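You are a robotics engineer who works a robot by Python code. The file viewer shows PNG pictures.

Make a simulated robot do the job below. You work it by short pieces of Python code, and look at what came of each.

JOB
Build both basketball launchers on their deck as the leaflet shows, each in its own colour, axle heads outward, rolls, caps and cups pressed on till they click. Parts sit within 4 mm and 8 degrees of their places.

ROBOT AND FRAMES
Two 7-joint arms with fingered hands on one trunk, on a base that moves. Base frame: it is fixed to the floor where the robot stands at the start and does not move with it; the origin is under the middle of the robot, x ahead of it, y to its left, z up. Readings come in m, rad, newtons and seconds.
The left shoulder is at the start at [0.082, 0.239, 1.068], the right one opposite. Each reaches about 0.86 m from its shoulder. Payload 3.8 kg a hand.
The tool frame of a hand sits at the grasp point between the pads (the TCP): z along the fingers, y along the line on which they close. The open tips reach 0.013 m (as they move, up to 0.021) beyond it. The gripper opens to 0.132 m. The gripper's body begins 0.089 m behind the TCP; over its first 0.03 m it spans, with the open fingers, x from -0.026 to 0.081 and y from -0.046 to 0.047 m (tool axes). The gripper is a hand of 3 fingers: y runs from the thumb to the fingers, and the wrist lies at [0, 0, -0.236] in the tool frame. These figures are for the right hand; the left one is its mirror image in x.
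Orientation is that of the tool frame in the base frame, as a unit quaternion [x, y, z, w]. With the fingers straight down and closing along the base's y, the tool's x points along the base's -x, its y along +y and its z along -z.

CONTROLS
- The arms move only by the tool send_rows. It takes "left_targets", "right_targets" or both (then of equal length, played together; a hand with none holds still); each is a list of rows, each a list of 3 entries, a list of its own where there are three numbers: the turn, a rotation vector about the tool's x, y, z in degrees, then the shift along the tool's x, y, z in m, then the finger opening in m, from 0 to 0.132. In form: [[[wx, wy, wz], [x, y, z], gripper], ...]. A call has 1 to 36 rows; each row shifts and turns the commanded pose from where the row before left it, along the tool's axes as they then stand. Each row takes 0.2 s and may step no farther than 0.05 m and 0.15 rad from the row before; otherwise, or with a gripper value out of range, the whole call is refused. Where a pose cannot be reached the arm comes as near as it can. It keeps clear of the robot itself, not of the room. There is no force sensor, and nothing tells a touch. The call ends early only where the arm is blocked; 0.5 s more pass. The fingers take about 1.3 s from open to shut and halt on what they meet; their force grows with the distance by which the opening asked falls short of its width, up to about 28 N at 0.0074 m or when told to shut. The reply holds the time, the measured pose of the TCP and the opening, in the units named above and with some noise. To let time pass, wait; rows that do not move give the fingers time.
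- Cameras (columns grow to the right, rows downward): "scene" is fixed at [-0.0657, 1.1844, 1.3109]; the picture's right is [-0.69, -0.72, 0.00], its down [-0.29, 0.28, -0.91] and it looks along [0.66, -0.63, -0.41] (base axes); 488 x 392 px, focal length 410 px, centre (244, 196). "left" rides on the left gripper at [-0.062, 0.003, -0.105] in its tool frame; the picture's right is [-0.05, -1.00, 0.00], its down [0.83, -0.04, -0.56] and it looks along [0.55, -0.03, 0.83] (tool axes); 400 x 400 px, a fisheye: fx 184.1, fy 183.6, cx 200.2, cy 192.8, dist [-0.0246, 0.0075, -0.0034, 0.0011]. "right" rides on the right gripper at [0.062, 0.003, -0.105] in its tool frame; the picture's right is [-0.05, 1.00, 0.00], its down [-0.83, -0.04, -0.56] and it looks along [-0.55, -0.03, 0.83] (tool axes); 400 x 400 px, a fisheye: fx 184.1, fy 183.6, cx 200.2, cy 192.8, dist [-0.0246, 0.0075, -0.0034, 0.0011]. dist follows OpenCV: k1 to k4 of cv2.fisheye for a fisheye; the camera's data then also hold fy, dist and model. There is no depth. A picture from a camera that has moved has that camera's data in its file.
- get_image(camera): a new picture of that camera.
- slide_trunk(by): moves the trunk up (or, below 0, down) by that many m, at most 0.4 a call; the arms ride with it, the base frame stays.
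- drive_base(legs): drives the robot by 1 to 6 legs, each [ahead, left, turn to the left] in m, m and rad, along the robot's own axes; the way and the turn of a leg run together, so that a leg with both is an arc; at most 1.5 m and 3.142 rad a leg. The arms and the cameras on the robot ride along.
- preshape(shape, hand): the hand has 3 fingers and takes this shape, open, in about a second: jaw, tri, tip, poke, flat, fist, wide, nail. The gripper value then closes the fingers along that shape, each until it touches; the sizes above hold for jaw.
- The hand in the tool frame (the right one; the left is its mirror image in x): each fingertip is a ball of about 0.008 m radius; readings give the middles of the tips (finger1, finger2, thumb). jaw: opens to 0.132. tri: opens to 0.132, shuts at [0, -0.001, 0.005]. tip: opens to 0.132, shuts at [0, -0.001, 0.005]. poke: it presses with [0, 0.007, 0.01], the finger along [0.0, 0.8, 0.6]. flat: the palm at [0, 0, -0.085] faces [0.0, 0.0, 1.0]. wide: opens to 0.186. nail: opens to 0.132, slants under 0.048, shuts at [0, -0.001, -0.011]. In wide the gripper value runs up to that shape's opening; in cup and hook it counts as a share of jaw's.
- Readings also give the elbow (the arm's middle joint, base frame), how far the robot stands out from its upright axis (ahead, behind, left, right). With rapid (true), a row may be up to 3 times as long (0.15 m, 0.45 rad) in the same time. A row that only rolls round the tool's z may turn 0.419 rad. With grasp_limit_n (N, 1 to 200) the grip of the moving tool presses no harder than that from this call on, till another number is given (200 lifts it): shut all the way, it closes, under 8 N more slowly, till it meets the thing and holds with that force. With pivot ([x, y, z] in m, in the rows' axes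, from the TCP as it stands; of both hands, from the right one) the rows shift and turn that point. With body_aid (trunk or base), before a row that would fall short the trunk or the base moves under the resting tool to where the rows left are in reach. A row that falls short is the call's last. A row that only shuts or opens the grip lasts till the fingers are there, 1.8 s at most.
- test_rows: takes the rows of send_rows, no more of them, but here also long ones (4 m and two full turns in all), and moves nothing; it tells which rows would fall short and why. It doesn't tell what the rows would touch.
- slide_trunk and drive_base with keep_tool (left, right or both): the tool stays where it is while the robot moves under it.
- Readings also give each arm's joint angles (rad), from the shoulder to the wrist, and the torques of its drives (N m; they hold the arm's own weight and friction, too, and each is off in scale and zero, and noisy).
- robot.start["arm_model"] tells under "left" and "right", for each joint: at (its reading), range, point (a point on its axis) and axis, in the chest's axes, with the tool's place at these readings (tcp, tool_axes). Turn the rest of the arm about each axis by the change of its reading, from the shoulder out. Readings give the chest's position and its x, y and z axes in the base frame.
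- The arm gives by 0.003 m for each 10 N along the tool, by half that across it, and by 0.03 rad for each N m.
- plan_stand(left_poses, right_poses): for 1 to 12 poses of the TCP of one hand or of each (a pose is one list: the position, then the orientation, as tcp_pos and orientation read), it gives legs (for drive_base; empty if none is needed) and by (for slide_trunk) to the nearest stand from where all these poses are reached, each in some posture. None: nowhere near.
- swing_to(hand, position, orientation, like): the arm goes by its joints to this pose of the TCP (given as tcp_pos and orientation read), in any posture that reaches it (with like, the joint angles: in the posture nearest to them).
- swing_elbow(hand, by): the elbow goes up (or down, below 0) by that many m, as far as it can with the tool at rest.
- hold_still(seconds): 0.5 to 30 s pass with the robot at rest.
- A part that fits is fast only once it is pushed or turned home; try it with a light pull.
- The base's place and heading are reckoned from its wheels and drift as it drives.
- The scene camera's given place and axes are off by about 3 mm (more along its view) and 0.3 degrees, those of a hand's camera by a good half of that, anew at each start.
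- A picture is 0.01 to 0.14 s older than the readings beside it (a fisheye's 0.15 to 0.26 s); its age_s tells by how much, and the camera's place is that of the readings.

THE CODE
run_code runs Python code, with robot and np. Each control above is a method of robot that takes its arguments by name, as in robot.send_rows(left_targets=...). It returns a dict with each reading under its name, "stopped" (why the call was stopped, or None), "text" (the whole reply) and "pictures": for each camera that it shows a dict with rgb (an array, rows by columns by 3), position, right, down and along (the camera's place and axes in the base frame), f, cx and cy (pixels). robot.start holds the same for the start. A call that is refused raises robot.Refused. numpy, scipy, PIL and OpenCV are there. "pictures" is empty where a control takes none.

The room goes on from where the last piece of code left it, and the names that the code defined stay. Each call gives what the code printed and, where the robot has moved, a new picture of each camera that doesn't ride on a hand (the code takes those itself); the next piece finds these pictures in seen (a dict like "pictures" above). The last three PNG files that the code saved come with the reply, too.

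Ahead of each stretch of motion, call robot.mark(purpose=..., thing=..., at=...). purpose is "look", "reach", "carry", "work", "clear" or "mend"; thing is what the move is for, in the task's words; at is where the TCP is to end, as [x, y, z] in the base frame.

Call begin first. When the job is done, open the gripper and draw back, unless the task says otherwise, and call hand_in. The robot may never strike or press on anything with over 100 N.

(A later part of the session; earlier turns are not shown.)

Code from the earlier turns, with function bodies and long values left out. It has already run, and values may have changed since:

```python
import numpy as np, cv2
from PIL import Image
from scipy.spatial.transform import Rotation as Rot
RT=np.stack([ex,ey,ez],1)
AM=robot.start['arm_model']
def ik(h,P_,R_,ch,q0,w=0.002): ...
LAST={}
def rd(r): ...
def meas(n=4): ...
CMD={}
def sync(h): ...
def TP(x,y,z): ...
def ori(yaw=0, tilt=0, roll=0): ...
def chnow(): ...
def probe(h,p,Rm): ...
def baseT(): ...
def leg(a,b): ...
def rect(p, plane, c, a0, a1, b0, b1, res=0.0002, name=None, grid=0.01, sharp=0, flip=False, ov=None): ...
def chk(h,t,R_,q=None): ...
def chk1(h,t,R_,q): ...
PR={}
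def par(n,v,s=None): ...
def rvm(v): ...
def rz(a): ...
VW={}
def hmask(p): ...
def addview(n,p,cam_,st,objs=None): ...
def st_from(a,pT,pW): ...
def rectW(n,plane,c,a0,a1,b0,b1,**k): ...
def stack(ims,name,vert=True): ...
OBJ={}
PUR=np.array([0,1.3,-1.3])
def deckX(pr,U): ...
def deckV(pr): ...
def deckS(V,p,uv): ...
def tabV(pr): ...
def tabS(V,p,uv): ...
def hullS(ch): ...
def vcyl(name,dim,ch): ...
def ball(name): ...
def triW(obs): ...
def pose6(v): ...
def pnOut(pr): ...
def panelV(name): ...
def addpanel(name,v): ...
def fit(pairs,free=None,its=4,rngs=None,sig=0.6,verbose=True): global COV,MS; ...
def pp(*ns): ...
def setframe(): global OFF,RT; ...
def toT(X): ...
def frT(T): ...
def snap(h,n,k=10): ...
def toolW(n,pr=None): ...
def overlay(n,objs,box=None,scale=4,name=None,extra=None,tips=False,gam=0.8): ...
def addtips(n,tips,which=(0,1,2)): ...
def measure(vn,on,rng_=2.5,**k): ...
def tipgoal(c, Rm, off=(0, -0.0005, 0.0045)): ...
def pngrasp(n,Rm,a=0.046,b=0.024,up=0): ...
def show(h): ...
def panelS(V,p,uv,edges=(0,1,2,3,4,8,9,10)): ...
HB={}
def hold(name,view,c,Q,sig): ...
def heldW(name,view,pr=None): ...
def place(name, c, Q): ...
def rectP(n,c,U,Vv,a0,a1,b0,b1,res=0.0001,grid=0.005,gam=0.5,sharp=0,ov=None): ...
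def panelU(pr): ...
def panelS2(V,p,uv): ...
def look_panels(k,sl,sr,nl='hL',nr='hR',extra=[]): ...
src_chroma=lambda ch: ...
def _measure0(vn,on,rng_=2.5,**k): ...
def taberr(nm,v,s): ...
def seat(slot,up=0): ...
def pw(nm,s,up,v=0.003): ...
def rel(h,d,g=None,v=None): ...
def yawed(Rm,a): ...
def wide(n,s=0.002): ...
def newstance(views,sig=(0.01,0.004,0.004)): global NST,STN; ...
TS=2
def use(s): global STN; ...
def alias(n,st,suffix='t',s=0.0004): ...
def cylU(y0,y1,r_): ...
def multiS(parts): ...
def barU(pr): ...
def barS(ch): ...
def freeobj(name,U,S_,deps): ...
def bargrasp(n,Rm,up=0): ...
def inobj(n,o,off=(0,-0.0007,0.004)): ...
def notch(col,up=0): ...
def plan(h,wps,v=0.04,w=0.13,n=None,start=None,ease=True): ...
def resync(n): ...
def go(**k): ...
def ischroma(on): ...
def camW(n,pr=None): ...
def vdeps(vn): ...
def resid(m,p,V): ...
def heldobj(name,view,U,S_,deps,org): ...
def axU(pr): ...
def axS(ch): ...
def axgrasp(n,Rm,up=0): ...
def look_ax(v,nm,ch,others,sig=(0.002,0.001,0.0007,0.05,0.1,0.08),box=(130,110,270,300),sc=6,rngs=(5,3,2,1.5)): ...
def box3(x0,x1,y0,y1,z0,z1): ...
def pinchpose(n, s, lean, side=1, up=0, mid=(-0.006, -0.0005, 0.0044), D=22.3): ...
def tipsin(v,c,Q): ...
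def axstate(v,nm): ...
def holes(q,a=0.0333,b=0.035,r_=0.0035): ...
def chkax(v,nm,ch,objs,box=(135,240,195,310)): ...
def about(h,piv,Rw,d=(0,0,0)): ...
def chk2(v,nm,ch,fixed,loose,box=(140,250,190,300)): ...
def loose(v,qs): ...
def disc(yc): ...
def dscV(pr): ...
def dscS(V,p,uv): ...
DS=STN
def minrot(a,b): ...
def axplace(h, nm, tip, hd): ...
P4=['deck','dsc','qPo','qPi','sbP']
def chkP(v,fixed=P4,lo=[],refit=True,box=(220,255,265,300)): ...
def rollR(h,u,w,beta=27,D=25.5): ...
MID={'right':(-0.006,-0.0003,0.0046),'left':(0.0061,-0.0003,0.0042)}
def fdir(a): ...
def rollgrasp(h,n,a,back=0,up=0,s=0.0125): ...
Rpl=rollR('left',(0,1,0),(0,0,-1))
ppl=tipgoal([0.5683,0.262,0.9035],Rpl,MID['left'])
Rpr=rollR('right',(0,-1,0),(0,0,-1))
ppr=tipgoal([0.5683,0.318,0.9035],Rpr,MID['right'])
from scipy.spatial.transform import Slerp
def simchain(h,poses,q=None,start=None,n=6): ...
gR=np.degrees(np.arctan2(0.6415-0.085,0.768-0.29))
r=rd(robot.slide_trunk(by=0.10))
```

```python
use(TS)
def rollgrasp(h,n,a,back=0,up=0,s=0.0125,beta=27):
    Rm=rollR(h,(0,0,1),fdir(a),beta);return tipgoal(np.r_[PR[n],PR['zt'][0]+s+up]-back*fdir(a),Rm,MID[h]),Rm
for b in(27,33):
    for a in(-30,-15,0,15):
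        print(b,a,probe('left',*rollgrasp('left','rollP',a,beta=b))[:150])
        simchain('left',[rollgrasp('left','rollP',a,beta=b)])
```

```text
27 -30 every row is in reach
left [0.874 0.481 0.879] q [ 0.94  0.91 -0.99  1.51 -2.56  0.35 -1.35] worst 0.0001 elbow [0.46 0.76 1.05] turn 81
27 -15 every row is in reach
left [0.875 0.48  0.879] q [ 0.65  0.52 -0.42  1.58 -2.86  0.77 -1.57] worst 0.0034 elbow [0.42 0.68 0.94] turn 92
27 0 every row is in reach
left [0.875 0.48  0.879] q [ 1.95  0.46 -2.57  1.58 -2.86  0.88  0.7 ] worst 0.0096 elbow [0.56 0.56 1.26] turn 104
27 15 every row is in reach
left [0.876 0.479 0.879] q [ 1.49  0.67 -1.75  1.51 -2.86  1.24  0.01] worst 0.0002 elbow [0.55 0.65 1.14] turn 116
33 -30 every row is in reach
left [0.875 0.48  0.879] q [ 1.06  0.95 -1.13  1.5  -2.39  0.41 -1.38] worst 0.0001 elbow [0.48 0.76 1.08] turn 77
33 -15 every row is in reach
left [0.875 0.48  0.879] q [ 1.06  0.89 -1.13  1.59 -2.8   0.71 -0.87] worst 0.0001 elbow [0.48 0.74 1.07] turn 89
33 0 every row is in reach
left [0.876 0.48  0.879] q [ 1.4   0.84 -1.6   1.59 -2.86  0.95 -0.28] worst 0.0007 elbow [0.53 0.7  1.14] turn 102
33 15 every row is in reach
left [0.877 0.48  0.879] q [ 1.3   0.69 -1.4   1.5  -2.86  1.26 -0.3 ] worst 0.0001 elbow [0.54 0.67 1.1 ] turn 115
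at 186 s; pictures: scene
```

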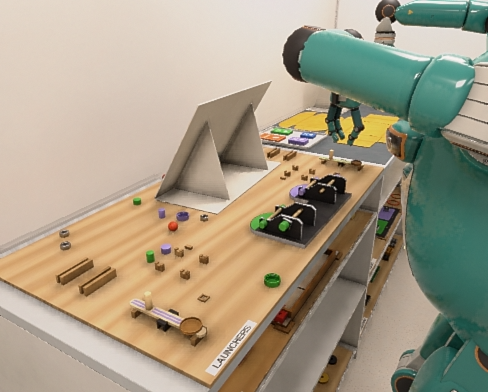

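```python
use(DS)
Rb=ori(270);pb=tipgoal([0.5683,0.1075,0.9032],Rb,(0.0125,0.005,0.0046))
WR=[(pb+RT@[0,-0.05,0.05],Rb,None),(pb,Rb,None,0.015)]
use(TS);FA,BE=18,30
pg,Rg=rollgrasp('left','rollP',FA,back=0.030,up=0.020,beta=BE)
Rmid=Slerp([0,1],Rot.from_matrix(np.array([CMD['left'][1],Rg])))(0.62).as_matrix()
WL=[(TP(0.70,0.40,0.99),Rmid,0.024),(pg,Rg,0.024)]
if go(left=WL,right=WR,test=True):
    robot.mark(purpose='reach',thing='purple roll',at=rollgrasp('left','rollP',FA,beta=BE)[0].tolist())
    r=go(left=WL,right=WR,rest=3)
    snap('left','L69');fit([('L69',x) for x in('rollP','capG','cupP','ball1','tab')],free=lambda n:n=='v_L69',its=3,rngs=[4,3,1.5])
    overlay('L69',['rollP','capG','cupP','ball1','ball2','tab'],(0,0,400,400),3,'a.png',tips=True)
    use(DS);snap('right','R69');overlay('R69',P4+['sxP'],(60,0,340,280),4,'b.png',tips=True);use(TS)
```

```text
20 rows: ['every row is in reach']
left t 189.9 at [847.2 470.6 901.5] err [-0.6  0.4  2.4] rot [-0.14 -0.3  -0.01] grip 0.0225 
    q [1.431, 0.703, -1.569, 1.635, -2.824, 1.405, -0.103] tq [17.05, 4.93, 6.01, 0.37, -0.63, 0.23, -0.03] 
    tips [[-11.9, 20.0, 5.6], [12.5, 21.1, 4.5], [0.6, -20.9, 4.0]]
right t 189.9 at [560.3  88.5 909.5] err [ 1.1 -0.9  1.7] rot [ 0.34 -0.46 -0.07] grip 0.0003 
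    q [1.058, 1.222, -0.918, 2.238, -1.712, 1.595, -1.922] tq [10.27, 6.52, 5.01, 0.58, 0.01, -0.17, -0.05] 
    tips [[12.5, 5.0, 4.6], [-12.5, 4.9, 5.6], [0.0, -4.2, 2.8]]
L69 rollP:30/0.43 capG:26/0.24 cupP:35/0.36 ball1:40/0.26 tab:44/0.17 | dv [0.7 0.3 0.1 1.5 0.6 1.1]
at 190 s; pictures: scene, a.png, b.png
```

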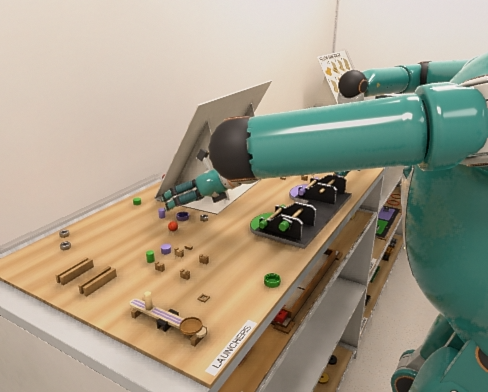

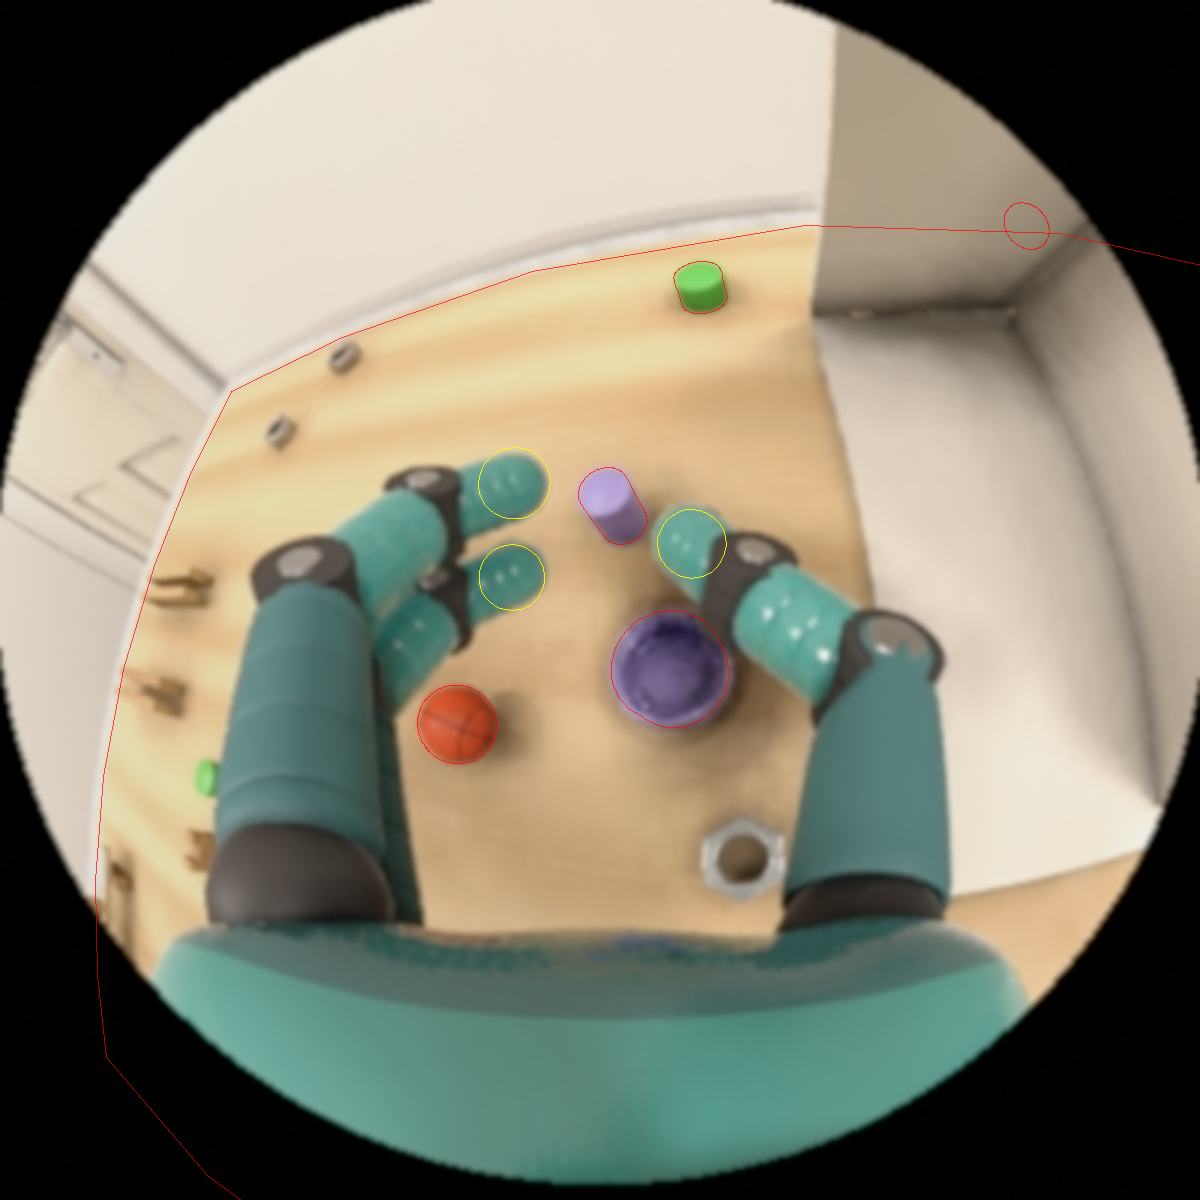

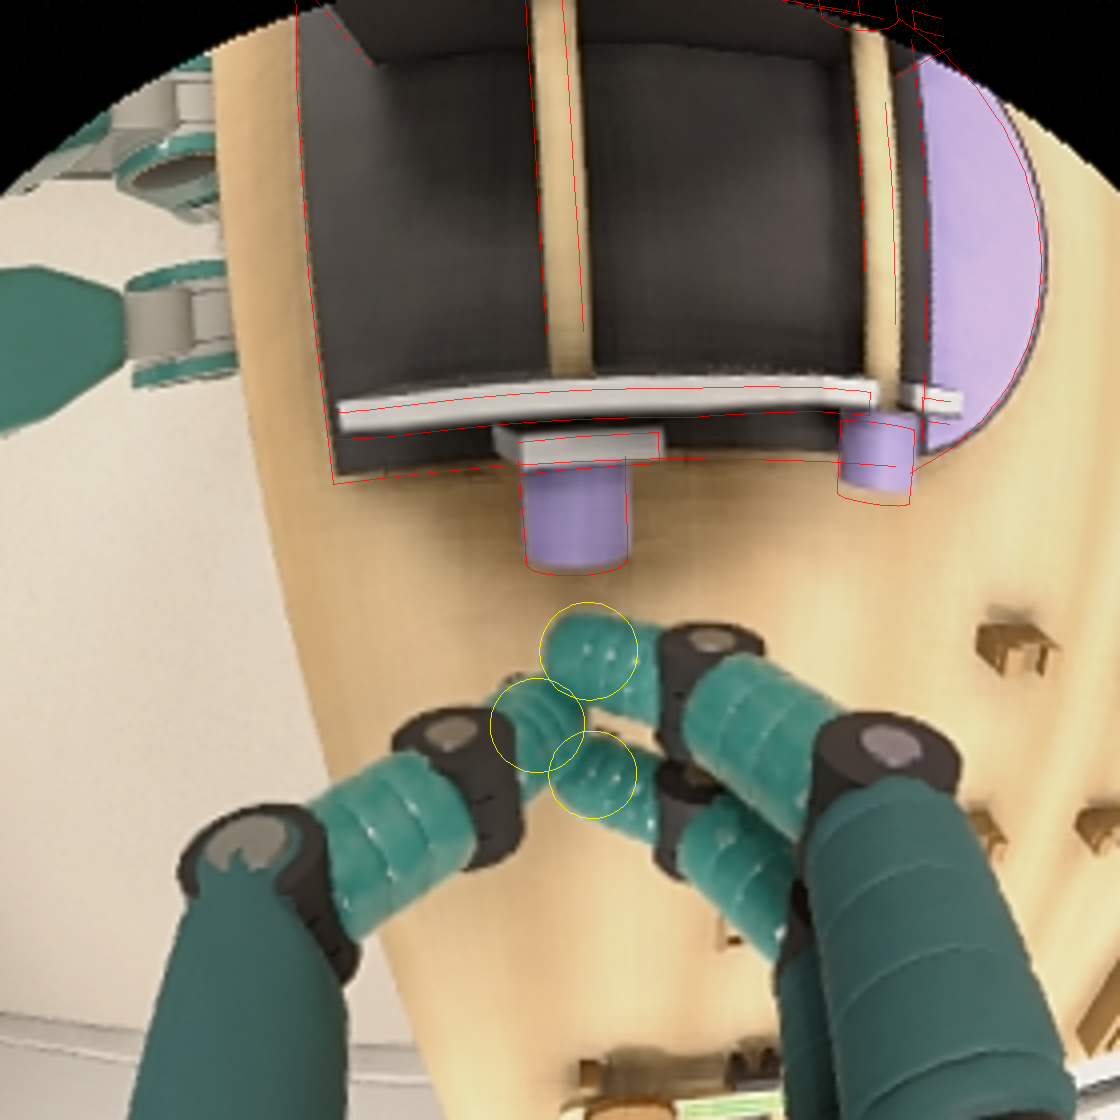

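```python
use(DS)
fit([('R69',x) for x in('deck','dsc')],free=lambda n:n=='v_R69',its=4,rngs=[4,3,2,1.5]);loose('R69',['qPo'])
par('sxP',PR['sxP'],[0.001,0.003,0.0005,0.005,0.2,0.005]);fit([('R69','sxP')],free=lambda n:n=='sxP',its=4,rngs=[4,3,2,1.5]);pp('sxP')
T=tipsin('R69',*pose6(PR['sxP']));print(T.tolist());overlay('R69',P4+['sxP'],(110,50,300,220),6,'b.png',tips=True)
resync('R69');c,Q=pose6(PR['sxP']);print('panel face',holes('qPo')[1].mean(0))
tp,Rm=toolW('R69');f1=tp+Rm@VW['R69']['p']['tips'][0];print(f1)
use(TS)
par('rollP',PR['rollP'],0.0007);fit([('L69',x) for x in('rollP','capG','cupP','ball1','tab')],free=lambda n:n in('v_L69','rollP'),its=2,rngs=[2,1.5]);pp('rollP');resync('L69')
```

```text
R69 deck:81/0.22 dsc:32/0.42 | dv [-0.3 -1.4 -0.8 -1.6  0.8 -0.5]
qPo [534.6 147.6 868.4  -5.5  -2.2   6.2] +- [0.3 0.5 0.5 9.1 4.9 2.8]
R69 sxP:109/0.26 | dv [-0.3 -1.4 -0.8 -1.6  0.8 -0.5]
sxP [ 567.5  142.6  903.1   -4.8 -296.5 3135. ] +- [ 0.1  0.1  0.5  4.9 49.5  2.3]
[[-0.6, 37.1, 1.3], [-0.9, 62.2, 0.3], [8.7, 49.7, 0.3]]
resync right [563.1  92.9 908.5] d [-0.2 -2.1  0.7] [ 0.23 -0.32 -0.1 ]
panel face [0.5679 0.146  0.9035]
[0.5682 0.1054 0.904 ]
L69 rollP:30/0.41 capG:26/0.20 cupP:33/0.27 ball1:40/0.28 tab:44/0.16 | dv [0.5 0.4 0.  1.8 0.6 0.8]
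rollP [876.1 482. ] +- [0.3 0.2]
resync left [847.3 471.8 900.7] d [-0.6  1.6  1.6] [ 0.01 -0.2   0.07]
at 190 s; pictures: b.png
```

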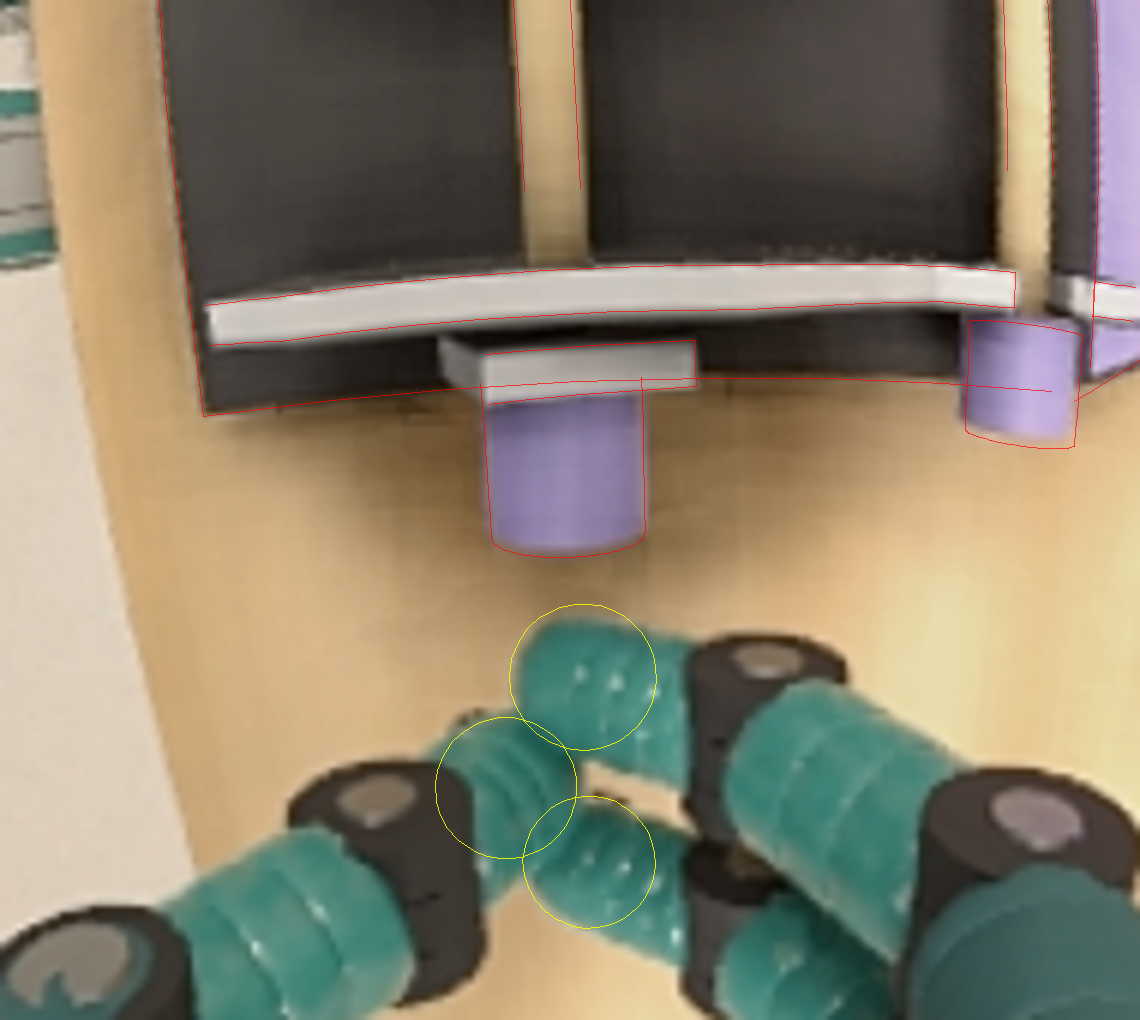

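```python
use(DS);WR=[rel('right',(-0.001,0.0122,-0.0008))]
use(TS);pg,Rg=rollgrasp('left','rollP',FA,beta=BE)
r=go(left=[(pg,Rg,0.024)],right=WR,v=0.008,rest=2)
snap('left','L70');fit([('L70',x) for x in('rollP','capG','cupP','ball1','tab')],free=lambda n:n=='v_L70',its=3,rngs=[4,3,1.5])
def rollframe(n,a):
    f=fdir(a);return np.r_[PR[n],PR['zt']],np.stack([f,np.cross([0,0,1],f),[0,0,1]],1)
T=tipsin('L70',*rollframe('rollP',FA));print(T.tolist(),(T[1]+T[2])/2)
overlay('L70',['rollP','capG','cupP','ball1'],(110,90,300,280),5,'a.png',tips=True)
use(DS);snap('right','R70');fit([('R70',x) for x in('deck','dsc')],free=lambda n:n=='v_R70',its=4,rngs=[4,3,2,1.5]);loose('R70',['qPo'])
par('sxP',PR['sxP']+[0,0.002,0,0,0,0],[0.001,0.003,0.0005,0.005,0.2,0.005]);fit([('R70','sxP')],free=lambda n:n=='sxP',its=4,rngs=[4,3,2,1.5]);pp('sxP')
overlay('R70',P4+['sxP'],(110,50,300,220),6,'b.png',tips=True);use(TS)
```

```text
left t 191.8 at [875.6 477.2 880. ] err [-0.4 -2.3  0.9] rot [-0.02 -0.12 -0.19] grip 0.0225 
    q [1.45, 0.656, -1.644, 1.473, -2.808, 1.274, -0.077] tq [17.67, 4.65, 5.63, -0.38, -0.64, 0.22, 0.01] 
    tips [[-11.9, 20.0, 5.6], [12.5, 21.1, 4.5], [0.6, -20.9, 4.0]]
right t 191.8 at [557.8 100.3 908.4] err [-0.3  0.8  0.7] rot [ 0.11 -0.14  0.04] grip 0.0003 
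    q [1.07, 1.187, -0.929, 2.239, -1.723, 1.607, -1.888] tq [11.29, 7.33, 4.74, 1.59, 0.14, -0.11, -0.15] 
    tips [[12.5, 5.0, 4.6], [-12.5, 4.9, 5.6], [0.0, -4.2, 2.8]]
L70 rollP:28/0.55 capG:28/0.14 cupP:44/0.68 ball1:17/0.13 tab:41/0.26 | dv [ 0.5  1.1 -0.   2.5 -0.9  1.9]
[[14.0, 10.0, 33.5], [2.3, 21.5, 15.4], [-1.8, -21.5, 9.3]] [ 0.25  0.   12.35]
R70 deck:77/0.16 dsc:37/0.61 | dv [ 0.1 -1.9 -1.  -2.   0.6 -0.7]
qPo [534.6 147.8 868.4 -30.9  -2.1   5.5] +- [0.3 0.4 0.4 7.9 4.8 2.8]
R70 sxP:108/0.33 | dv [ 0.1 -1.9 -1.  -2.   0.6 -0.7]
sxP [ 567.4  144.4  903.3   -5.3 -283.3 3135.1] +- [ 0.1  0.2  0.5  5.  45.8  2.2]
at 192 s; pictures: scene, a.png, b.png
```

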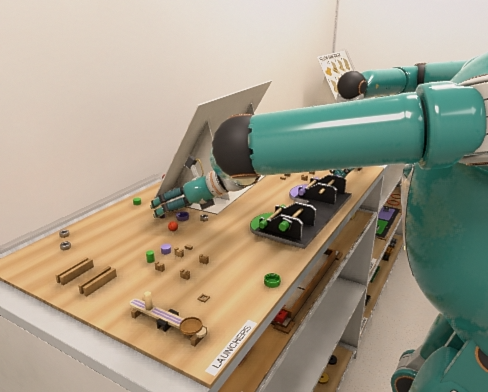

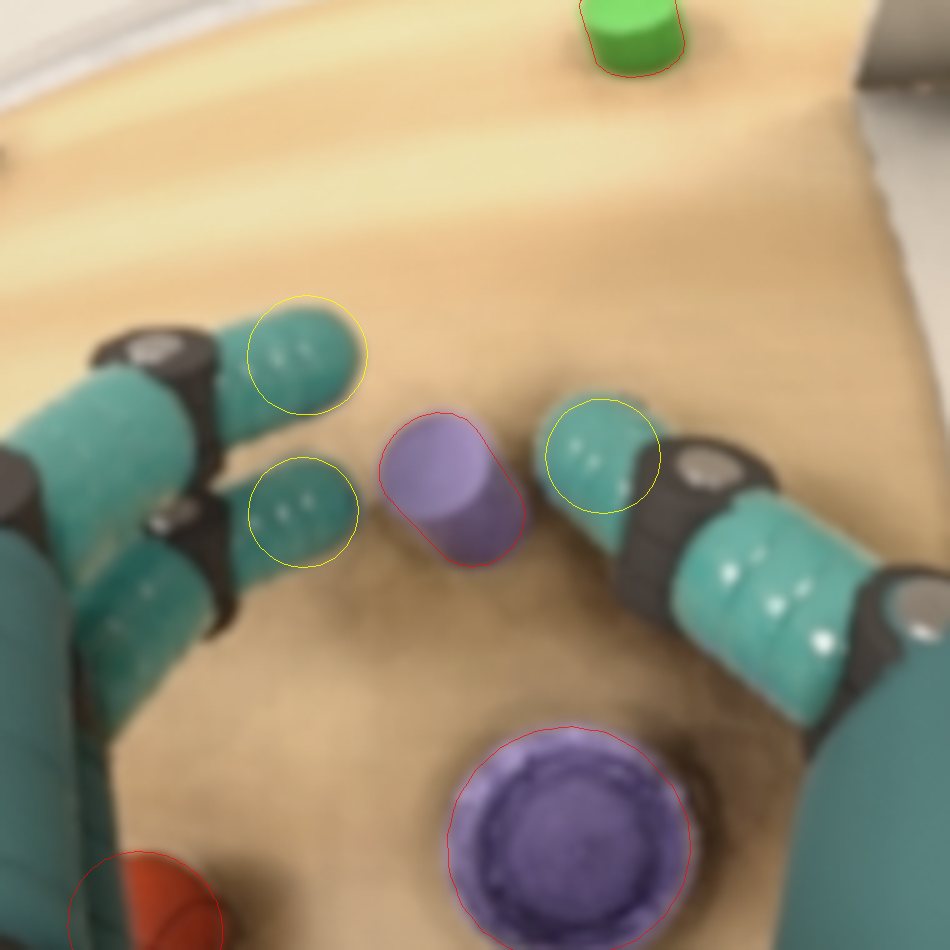

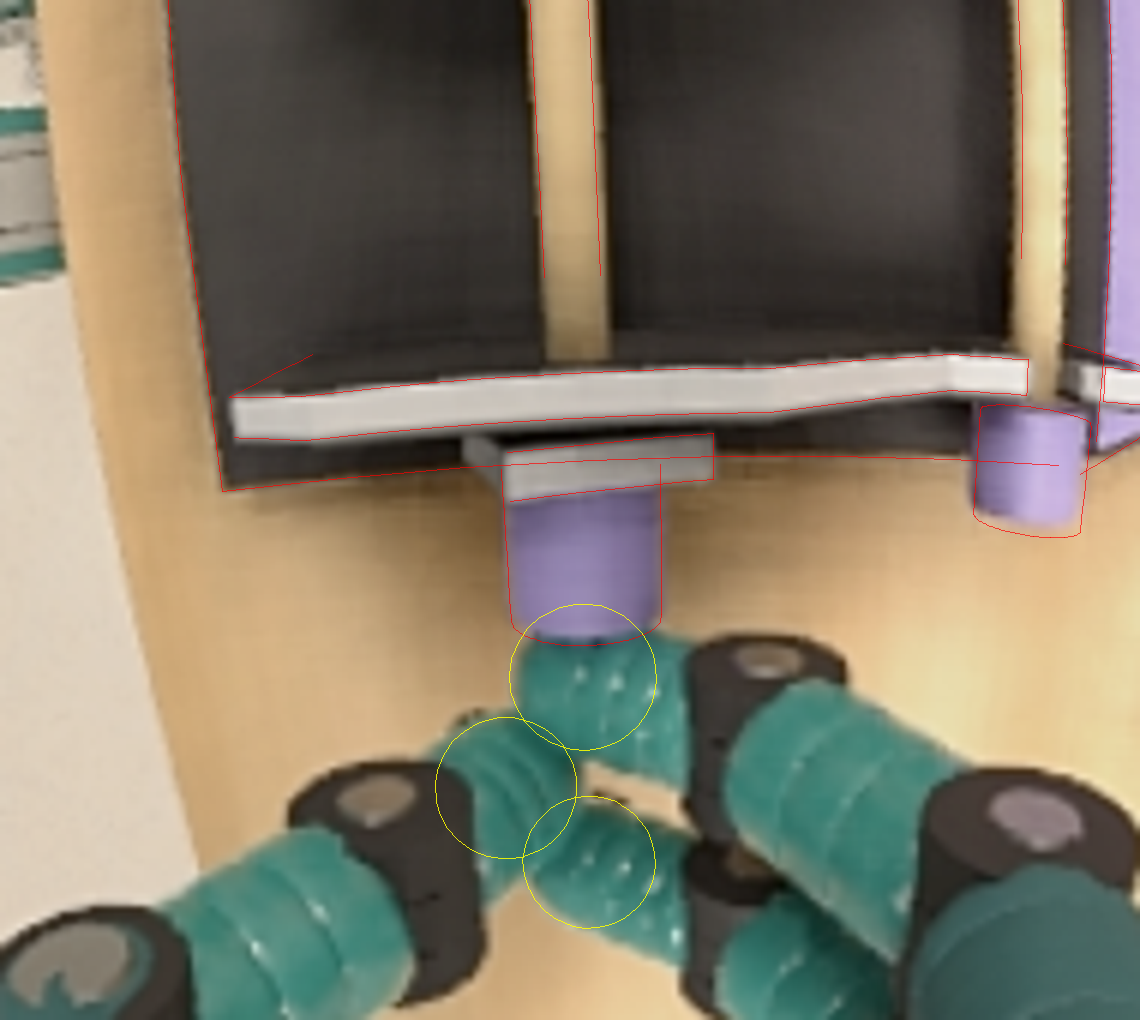

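```python
r=go(grip={'left':0.006},grasp_limit_n=7,rest=3)
snap('left','L71');fit([('L71',x) for x in('capG','cupP','ball1','tab')],free=lambda n:n=='v_L71',its=3,rngs=[4,3,1.5])
def rollU(pr): return cylU(-0.0125,pr['droll'][1]-0.0125,pr['droll'][0])
def rollS(ch):
    f=hullS(ch);f.chroma=True;return f
def look_roll(v,nm,ch,sig=(0.0007,0.0007,0.0005,0.05,0.001,0.05),rngs=(3,2,1.5)):
    o=heldobj(nm,v,rollU,rollS(ch),['droll'],np.zeros(3));par(nm,PR[nm],sig)
    m=VW[v]['mask'];VW[v]['mask']=np.zeros_like(m)
    try: fit([(v,o)],free=lambda n:n==nm,its=len(rngs),rngs=rngs)
    finally: VW[v]['mask']=m
    pp(nm);c,Q=heldW(nm,v,PR);print('open end',np.round((c-0.0125*Q[:,1])*1000,1),'u',np.round(Q[:,1],3),'tips',tipsin(v,c,Q).tolist());return o
f=fdir(FA);Q=np.stack([np.cross([0,0,1],f),[0,0,1],f],1);print(np.linalg.det(Q))
hold('hrP','L71',np.r_[PR['rollP'],PR['zt']+0.0125],Q,0.001)
print(OBJ['rollP'][2], [c.cell_contents for c in OBJ['rollP'][2].__closure__])
o=look_roll('L71','hrP',[c.cell_contents for c in OBJ['rollP'][2].__closure__][0])
overlay('L71',[o,'rollP'],(160,140,250,230),10,'a.png',tips=True)
```

```text
left t 193.5 at [875.5 477.3 880. ] err [-0.5 -2.2  0.9] rot [-0.02 -0.12 -0.19] grip 0.0086 
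    q [1.45, 0.656, -1.644, 1.473, -2.808, 1.274, -0.077] tq [18.06, 4.52, 5.74, -0.38, -0.63, 0.24, -0.01] 
    tips [[-11.8, 5.6, 3.1], [12.0, 12.6, 5.0], [0.0, -12.2, 2.9]]
L71 capG:28/0.17 cupP:43/0.61 ball1:15/0.12 tab:41/0.25 | dv [ 0.6  1.1 -0.   2.4 -0.9  1.9]
0.9999999999999999
<function hullS.<locals>.f at 0x7f3ff5db5620> [array([ 0. ,  1.3, -1.3])]
L71 hrP@L71:27/0.50 | dv [ 0.6  1.1 -0.   2.4 -0.9  1.9]
hrP [  7.3   1.2   3.5   6.5  -0.  -45.2] +- [ 0.3  0.2  0.4 27.4  1.  26.6]
open end [875.3 482.6 859.7] u [-0.008  0.045  0.999] tips [[-5.0, 16.7, 9.1], [12.3, 0.5, 1.7], [-15.3, 0.4, -0.1]]
at 194 s; pictures: scene, a.png
```

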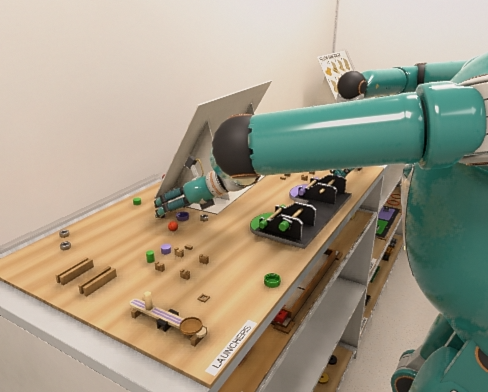

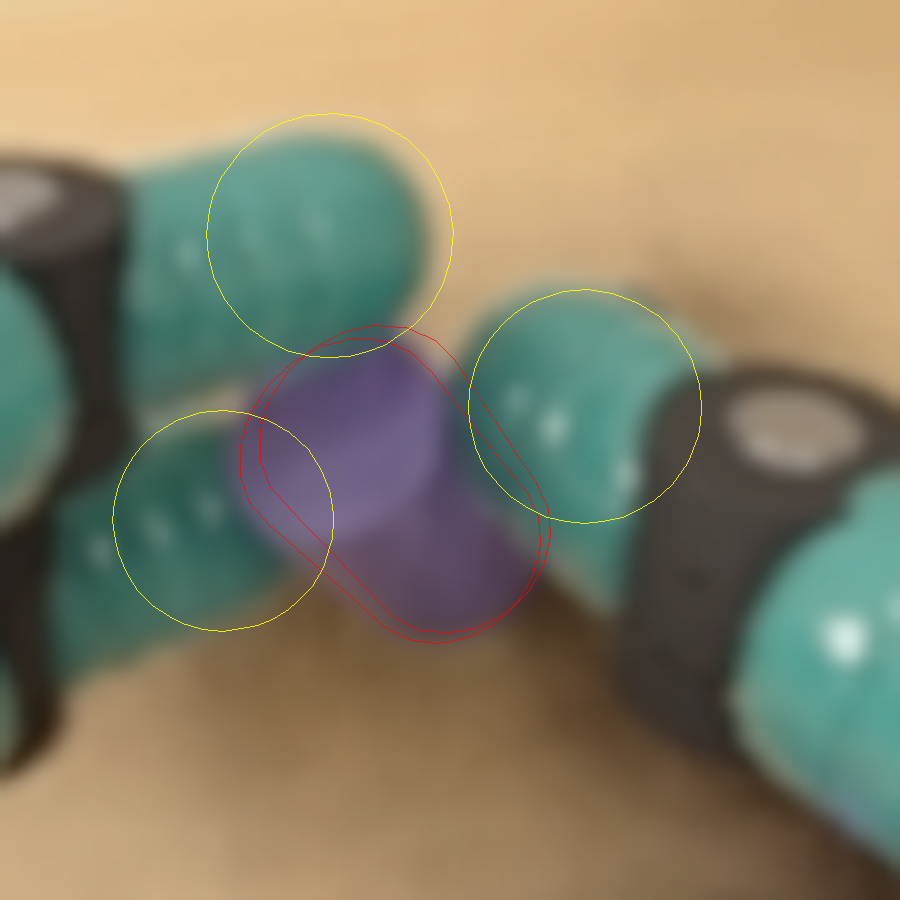

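```python
resync('L71');W0=rel('left',(-0.008,-0.002,0.03));use(DS)
def rollplace(h,nm,c_open,u,R0_=None):
    Qt=HB[nm]@rvm(PR[nm][3:]);ut=Qt[:,1];ot=PR[nm][:3]-0.0125*ut
    R0_=RT.T@(CMD[h][1] if R0_ is None else R0_);Rm=minrot(R0_@ut,np.array(u,float))@R0_
    return frT(np.array(c_open)-Rm@ot),RT@Rm
PR['hrP'][5]*=0.6
pg,Rg=rollplace('left','hrP',[0.5681,0.2413+0.009,0.9033],(0,1,0),rollR('left',(0,1,0),(0,0,-1),BE))
sl=Slerp([0,1],Rot.from_matrix(np.array([CMD['left'][1],Rg])))
W=[W0,(TP(0.72,0.40,0.97),sl(0.4).as_matrix(),None),(TP(0.578,0.275,0.955),Rg,None),(pg,Rg,None,0.014)]
print(toT(pg))
if go(left=W,test=True):
    robot.mark(purpose='carry',thing='purple roll',at=(pg+RT@[0,-0.024,0]).tolist())
    r=go(left=W,rest=3)
    snap('left','L72');fit([('L72',x) for x in('deck','dsc','sbP')],free=lambda n:n=='v_L72',its=3,rngs=[4,3,1.5]);loose('L72',['qPi'])
    o=heldobj('hrP','L72',rollU,rollS(PUR),['droll'],np.zeros(3))
    overlay('L72',P4+['sxP',o],(110,120,310,320),5,'a.png')
```

```text
resync left [876.5 479.2 879.2] d [ 0.5 -0.3  0.1] [ 0.07 -0.19 -0.  ]
[0.5725 0.2697 0.9033]
23 rows: ['every row is in reach']
left t 198.4 at [571.8 266.3 903.5] err [-0.7 -3.4  0.2] rot [-0.18  0.06  0.19] grip 0.0075 
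    q [1.073, 0.572, -0.916, 1.981, -1.902, 1.363, 0.948] tq [14.23, 2.69, 5.8, 2.34, 0.14, -0.43, 0.01] 
    tips [[-11.8, 5.6, 3.1], [12.0, 12.6, 5.0], [-0.2, -12.2, 3.6]]
L72 deck:66/0.16 dsc:29/0.45 sbP:39/0.55 | dv [ 0.9 -0.8 -0.1 -0.4 -1.1 -2. ]
qPi [535.5 222.9 868.9 -51.8   3.6   5.4] +- [ 0.3  0.6  0.4 21.3  3.8  7.4]
at 199 s; pictures: scene, a.png
```

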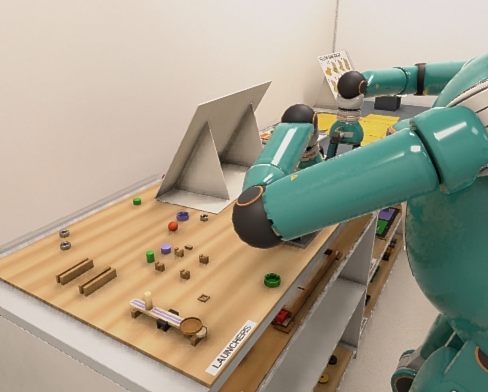

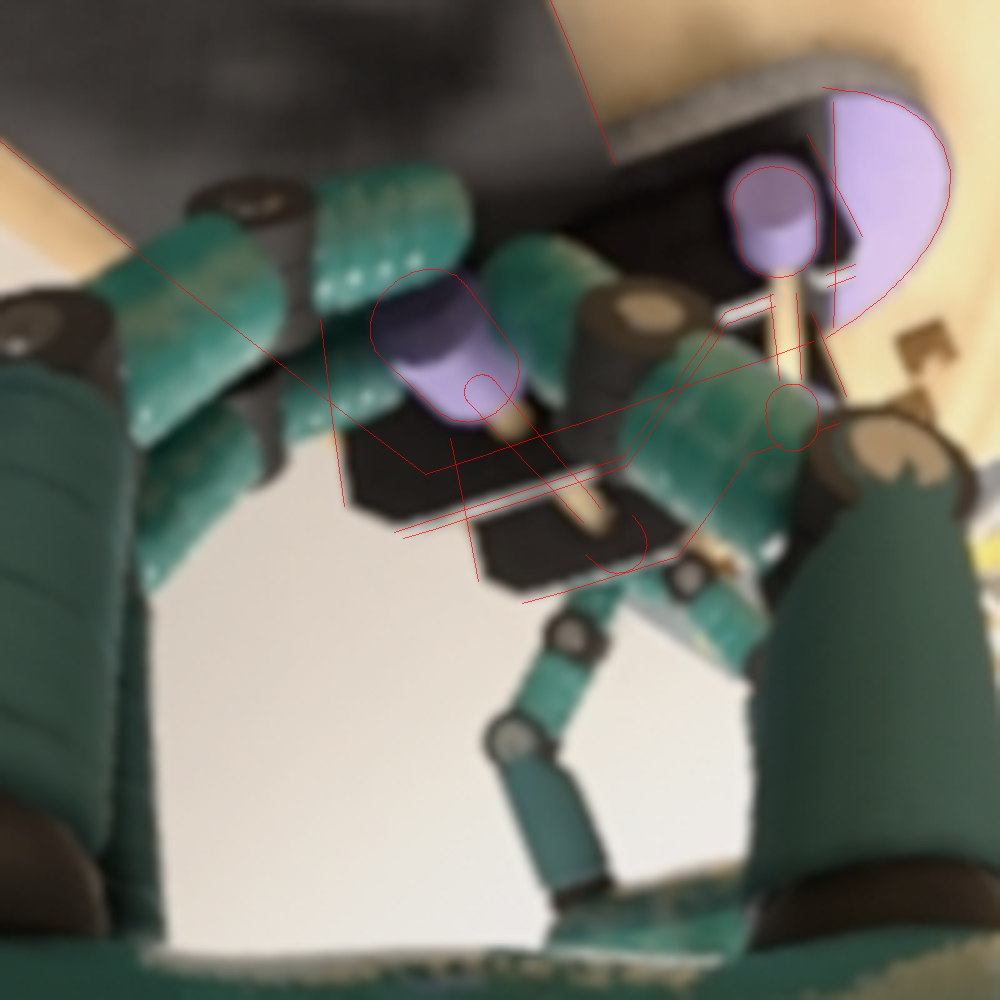

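```python
PR['qPi']=np.array([0.5347,0.2225,0.8683,-0.02,0,0.002])
par('sbP',PR['sbP'],[0.0005,0.002,0.0005,0.005,0.001,0.005])
fit([('L72',x) for x in('deck','dsc','sbP')],free=lambda n:n in('v_L72','sbP'),its=3,rngs=[3,2,1.5]);pp('sbP')
print(toolW('L72')[0]);c,Q=heldW('hrP','L72',PR);print(c-0.0125*Q[:,1],Q[:,1])
overlay('L72',['qPi','qPo','sxP',o],(165,160,255,250),11,'a.png',extra=holes('qPi')[:1],gam=0.6)
overlay('L72',[],(165,160,255,250),11,'b.png',gam=0.6)
p=snap('right','R72');Image.fromarray(p['rgb'][:130,100:300]).resize((1200,780),Image.BICUBIC).save('c.png')
```

```text
L72 deck:67/0.11 dsc:27/0.33 sbP:40/0.36 | dv [ 0.9 -0.9 -0.5  0.1 -0.2 -1. ]
sbP [622.6 187.3 888.6  -9.    0.    1.1] +- [0.2 0.8 0.4 4.7 1.  4. ]
[0.573  0.2656 0.9031]
[0.5686 0.2461 0.9031] [-0.003  1.    -0.004]
at 199 s; pictures: a.png, b.png, c.png
```

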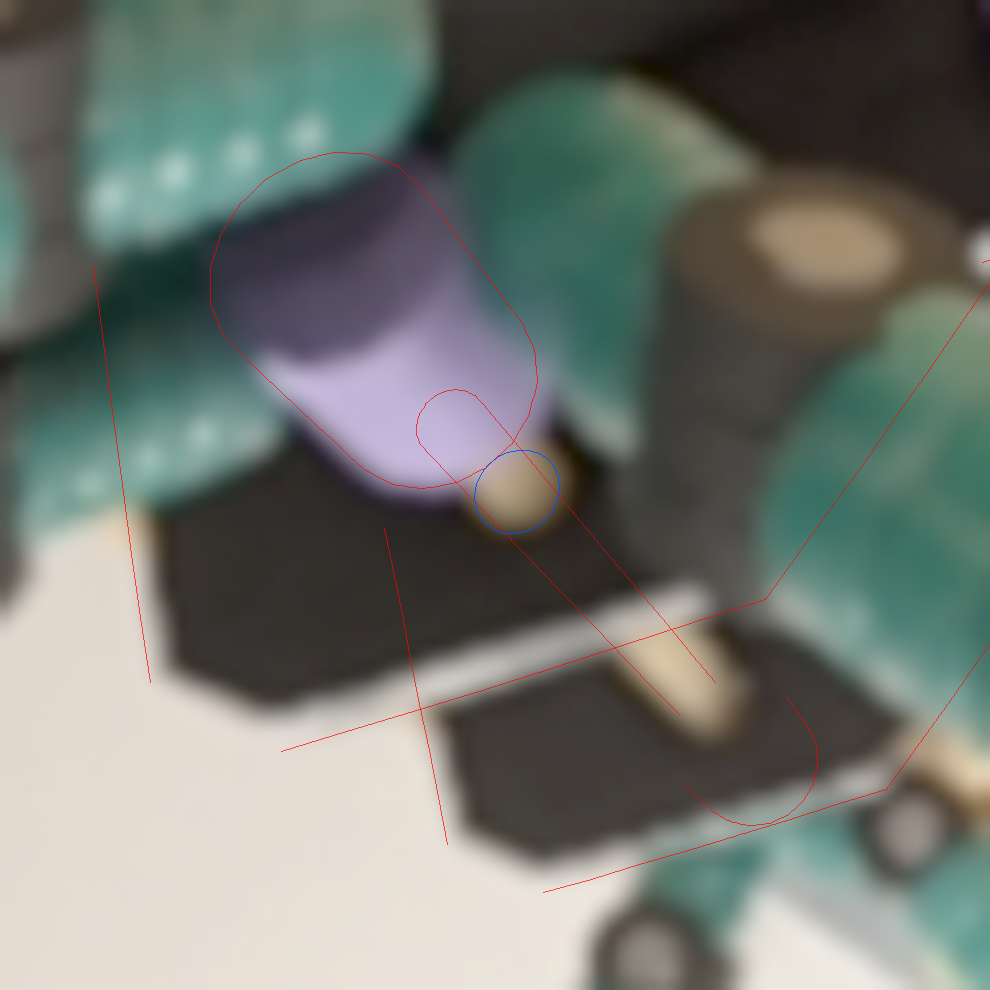

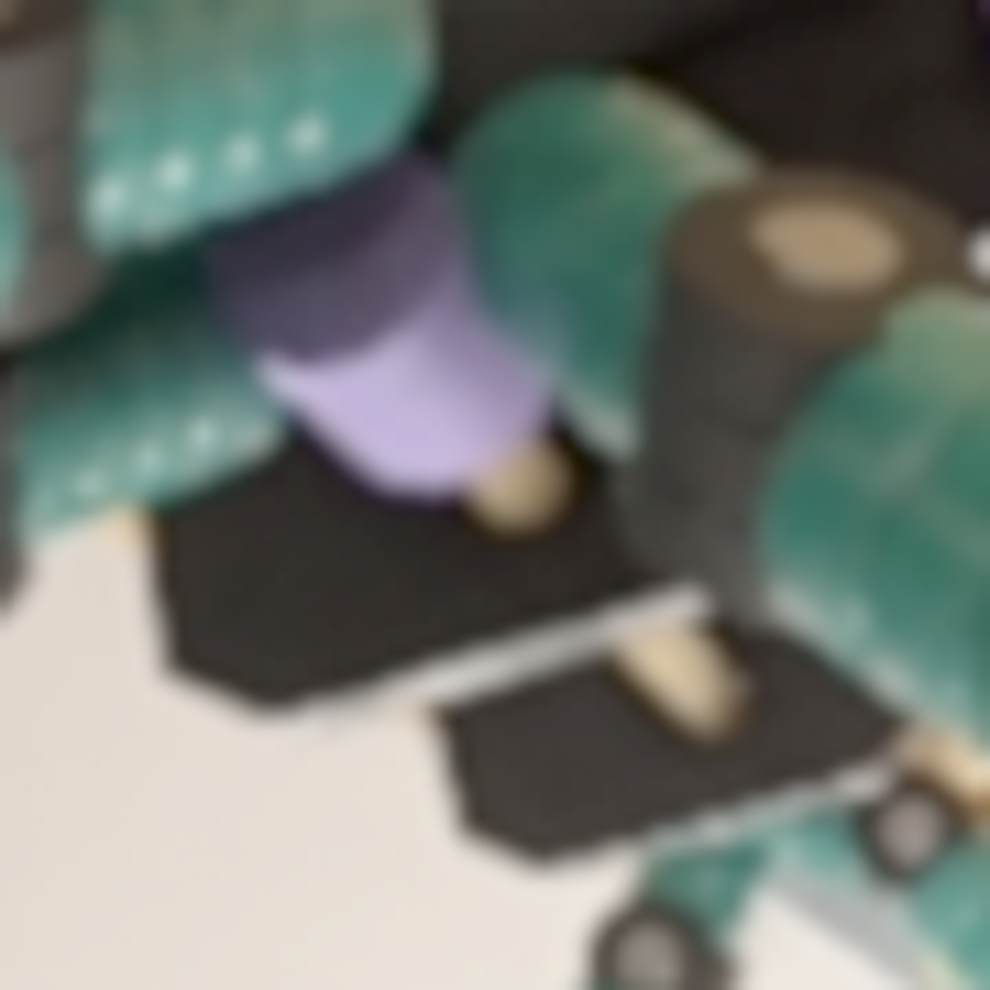

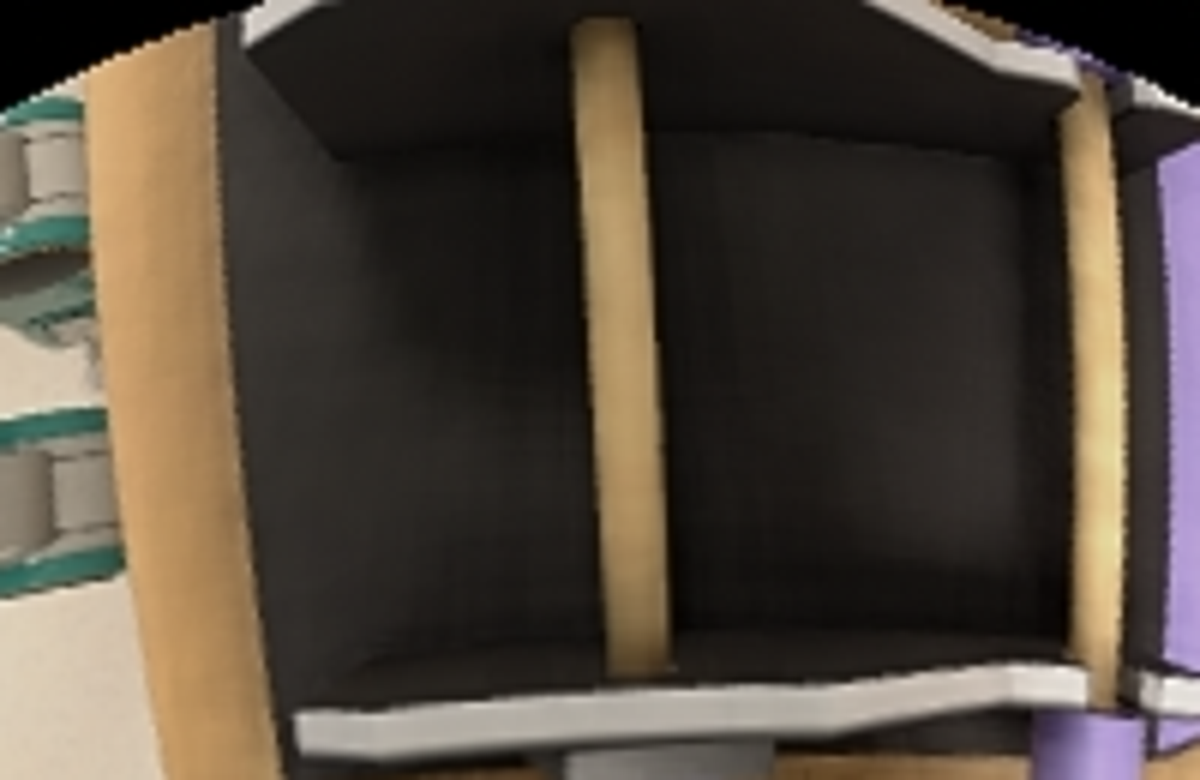

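```python
resync('L72')
robot.mark(purpose='work',thing='purple roll pressed on the axle',at=(CMD['left'][0]+RT@[0,-0.021,0]).tolist())
tq0={h:np.array(LAST[h+'_joint torques']) for h in('left','right')}
def pressview(k,box=(165,160,255,250)):
    vl,vr='L%d'%k,'R%d'%k
    snap('left',vl);fit([(vl,x) for x in('deck','dsc','sbP')],free=lambda n:n=='v_'+vl,its=3,rngs=[3,2,1.5],verbose=False)
    o=heldobj('hrP',vl,rollU,rollS(PUR),['droll'],np.zeros(3));c,Q=heldW('hrP',vl,PR)
    snap('right',vr);fit([(vr,x) for x in('deck','dsc')],free=lambda n:n=='v_'+vr,its=3,rngs=[3,2,1.5],verbose=False);loose(vr,['qPo'])
    par('sxP',PR['sxP'],[0.001,0.003,0.0005,0.005,0.2,0.005]);fit([(vr,'sxP')],free=lambda n:n=='sxP',its=4,rngs=[4,3,2,1.5],verbose=False);pp('sxP')
    print('open end',np.round((c-0.0125*Q[:,1])*1000,1),'depth',round((PR['sxP'][1]+0.0969-(c-0.0125*Q[:,1])[1])*1000,1),'right tool',np.round(toolW(vr)[0]*1000,1))
    for h in tq0: print(h,'dtq',np.round(np.array(LAST[h+'_joint torques'])-tq0[h],2),'tips',np.round(np.array(LAST[h+'_fingertips'])*1000,1).tolist())
    overlay(vl,['qPi','qPo','sxP',o],box,11,'a.png',extra=holes('qPi')[:1],gam=0.6)
    overlay(vr,P4+['sxP'],(110,0,300,200),5,'b.png')
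r=go(left=[rel('left',(-0.0002,-0.009,0))],n=4,rest=2,quiet=True)
pressview(73)
```

```text
resync left [573.  265.6 903.1] d [ 0.4 -4.1 -0.3] [-0.23  0.06  0.17]
qPo [534.5 147.8 868.4  -0.3  -2.1   5.5] +- [0.3 0.4 0.4 8.1 4.8 2.9]
sxP [ 567.2  144.   903.4   -5.9 -228.  3130.2] +- [ 0.1  0.2  0.5  5.  47.2  2.1]
open end [568.4 238.2 901.8] depth 2.7 right tool [561.4 103.7 907.5]
left dtq [-0.23  0.14  0.01 -0.17 -0.08 -0.02  0.01] tips [[-11.8, 5.6, 3.1], [12.0, 12.6, 5.0], [0.2, -13.6, 3.7]]
right dtq [-0.14 -0.46  0.18  0.21 -0.07 -0.09 -0.02] tips [[12.5, 5.0, 4.6], [-12.5, 4.9, 5.6], [0.0, -4.2, 2.8]]
at 200 s; pictures: scene, a.png, b.png
```

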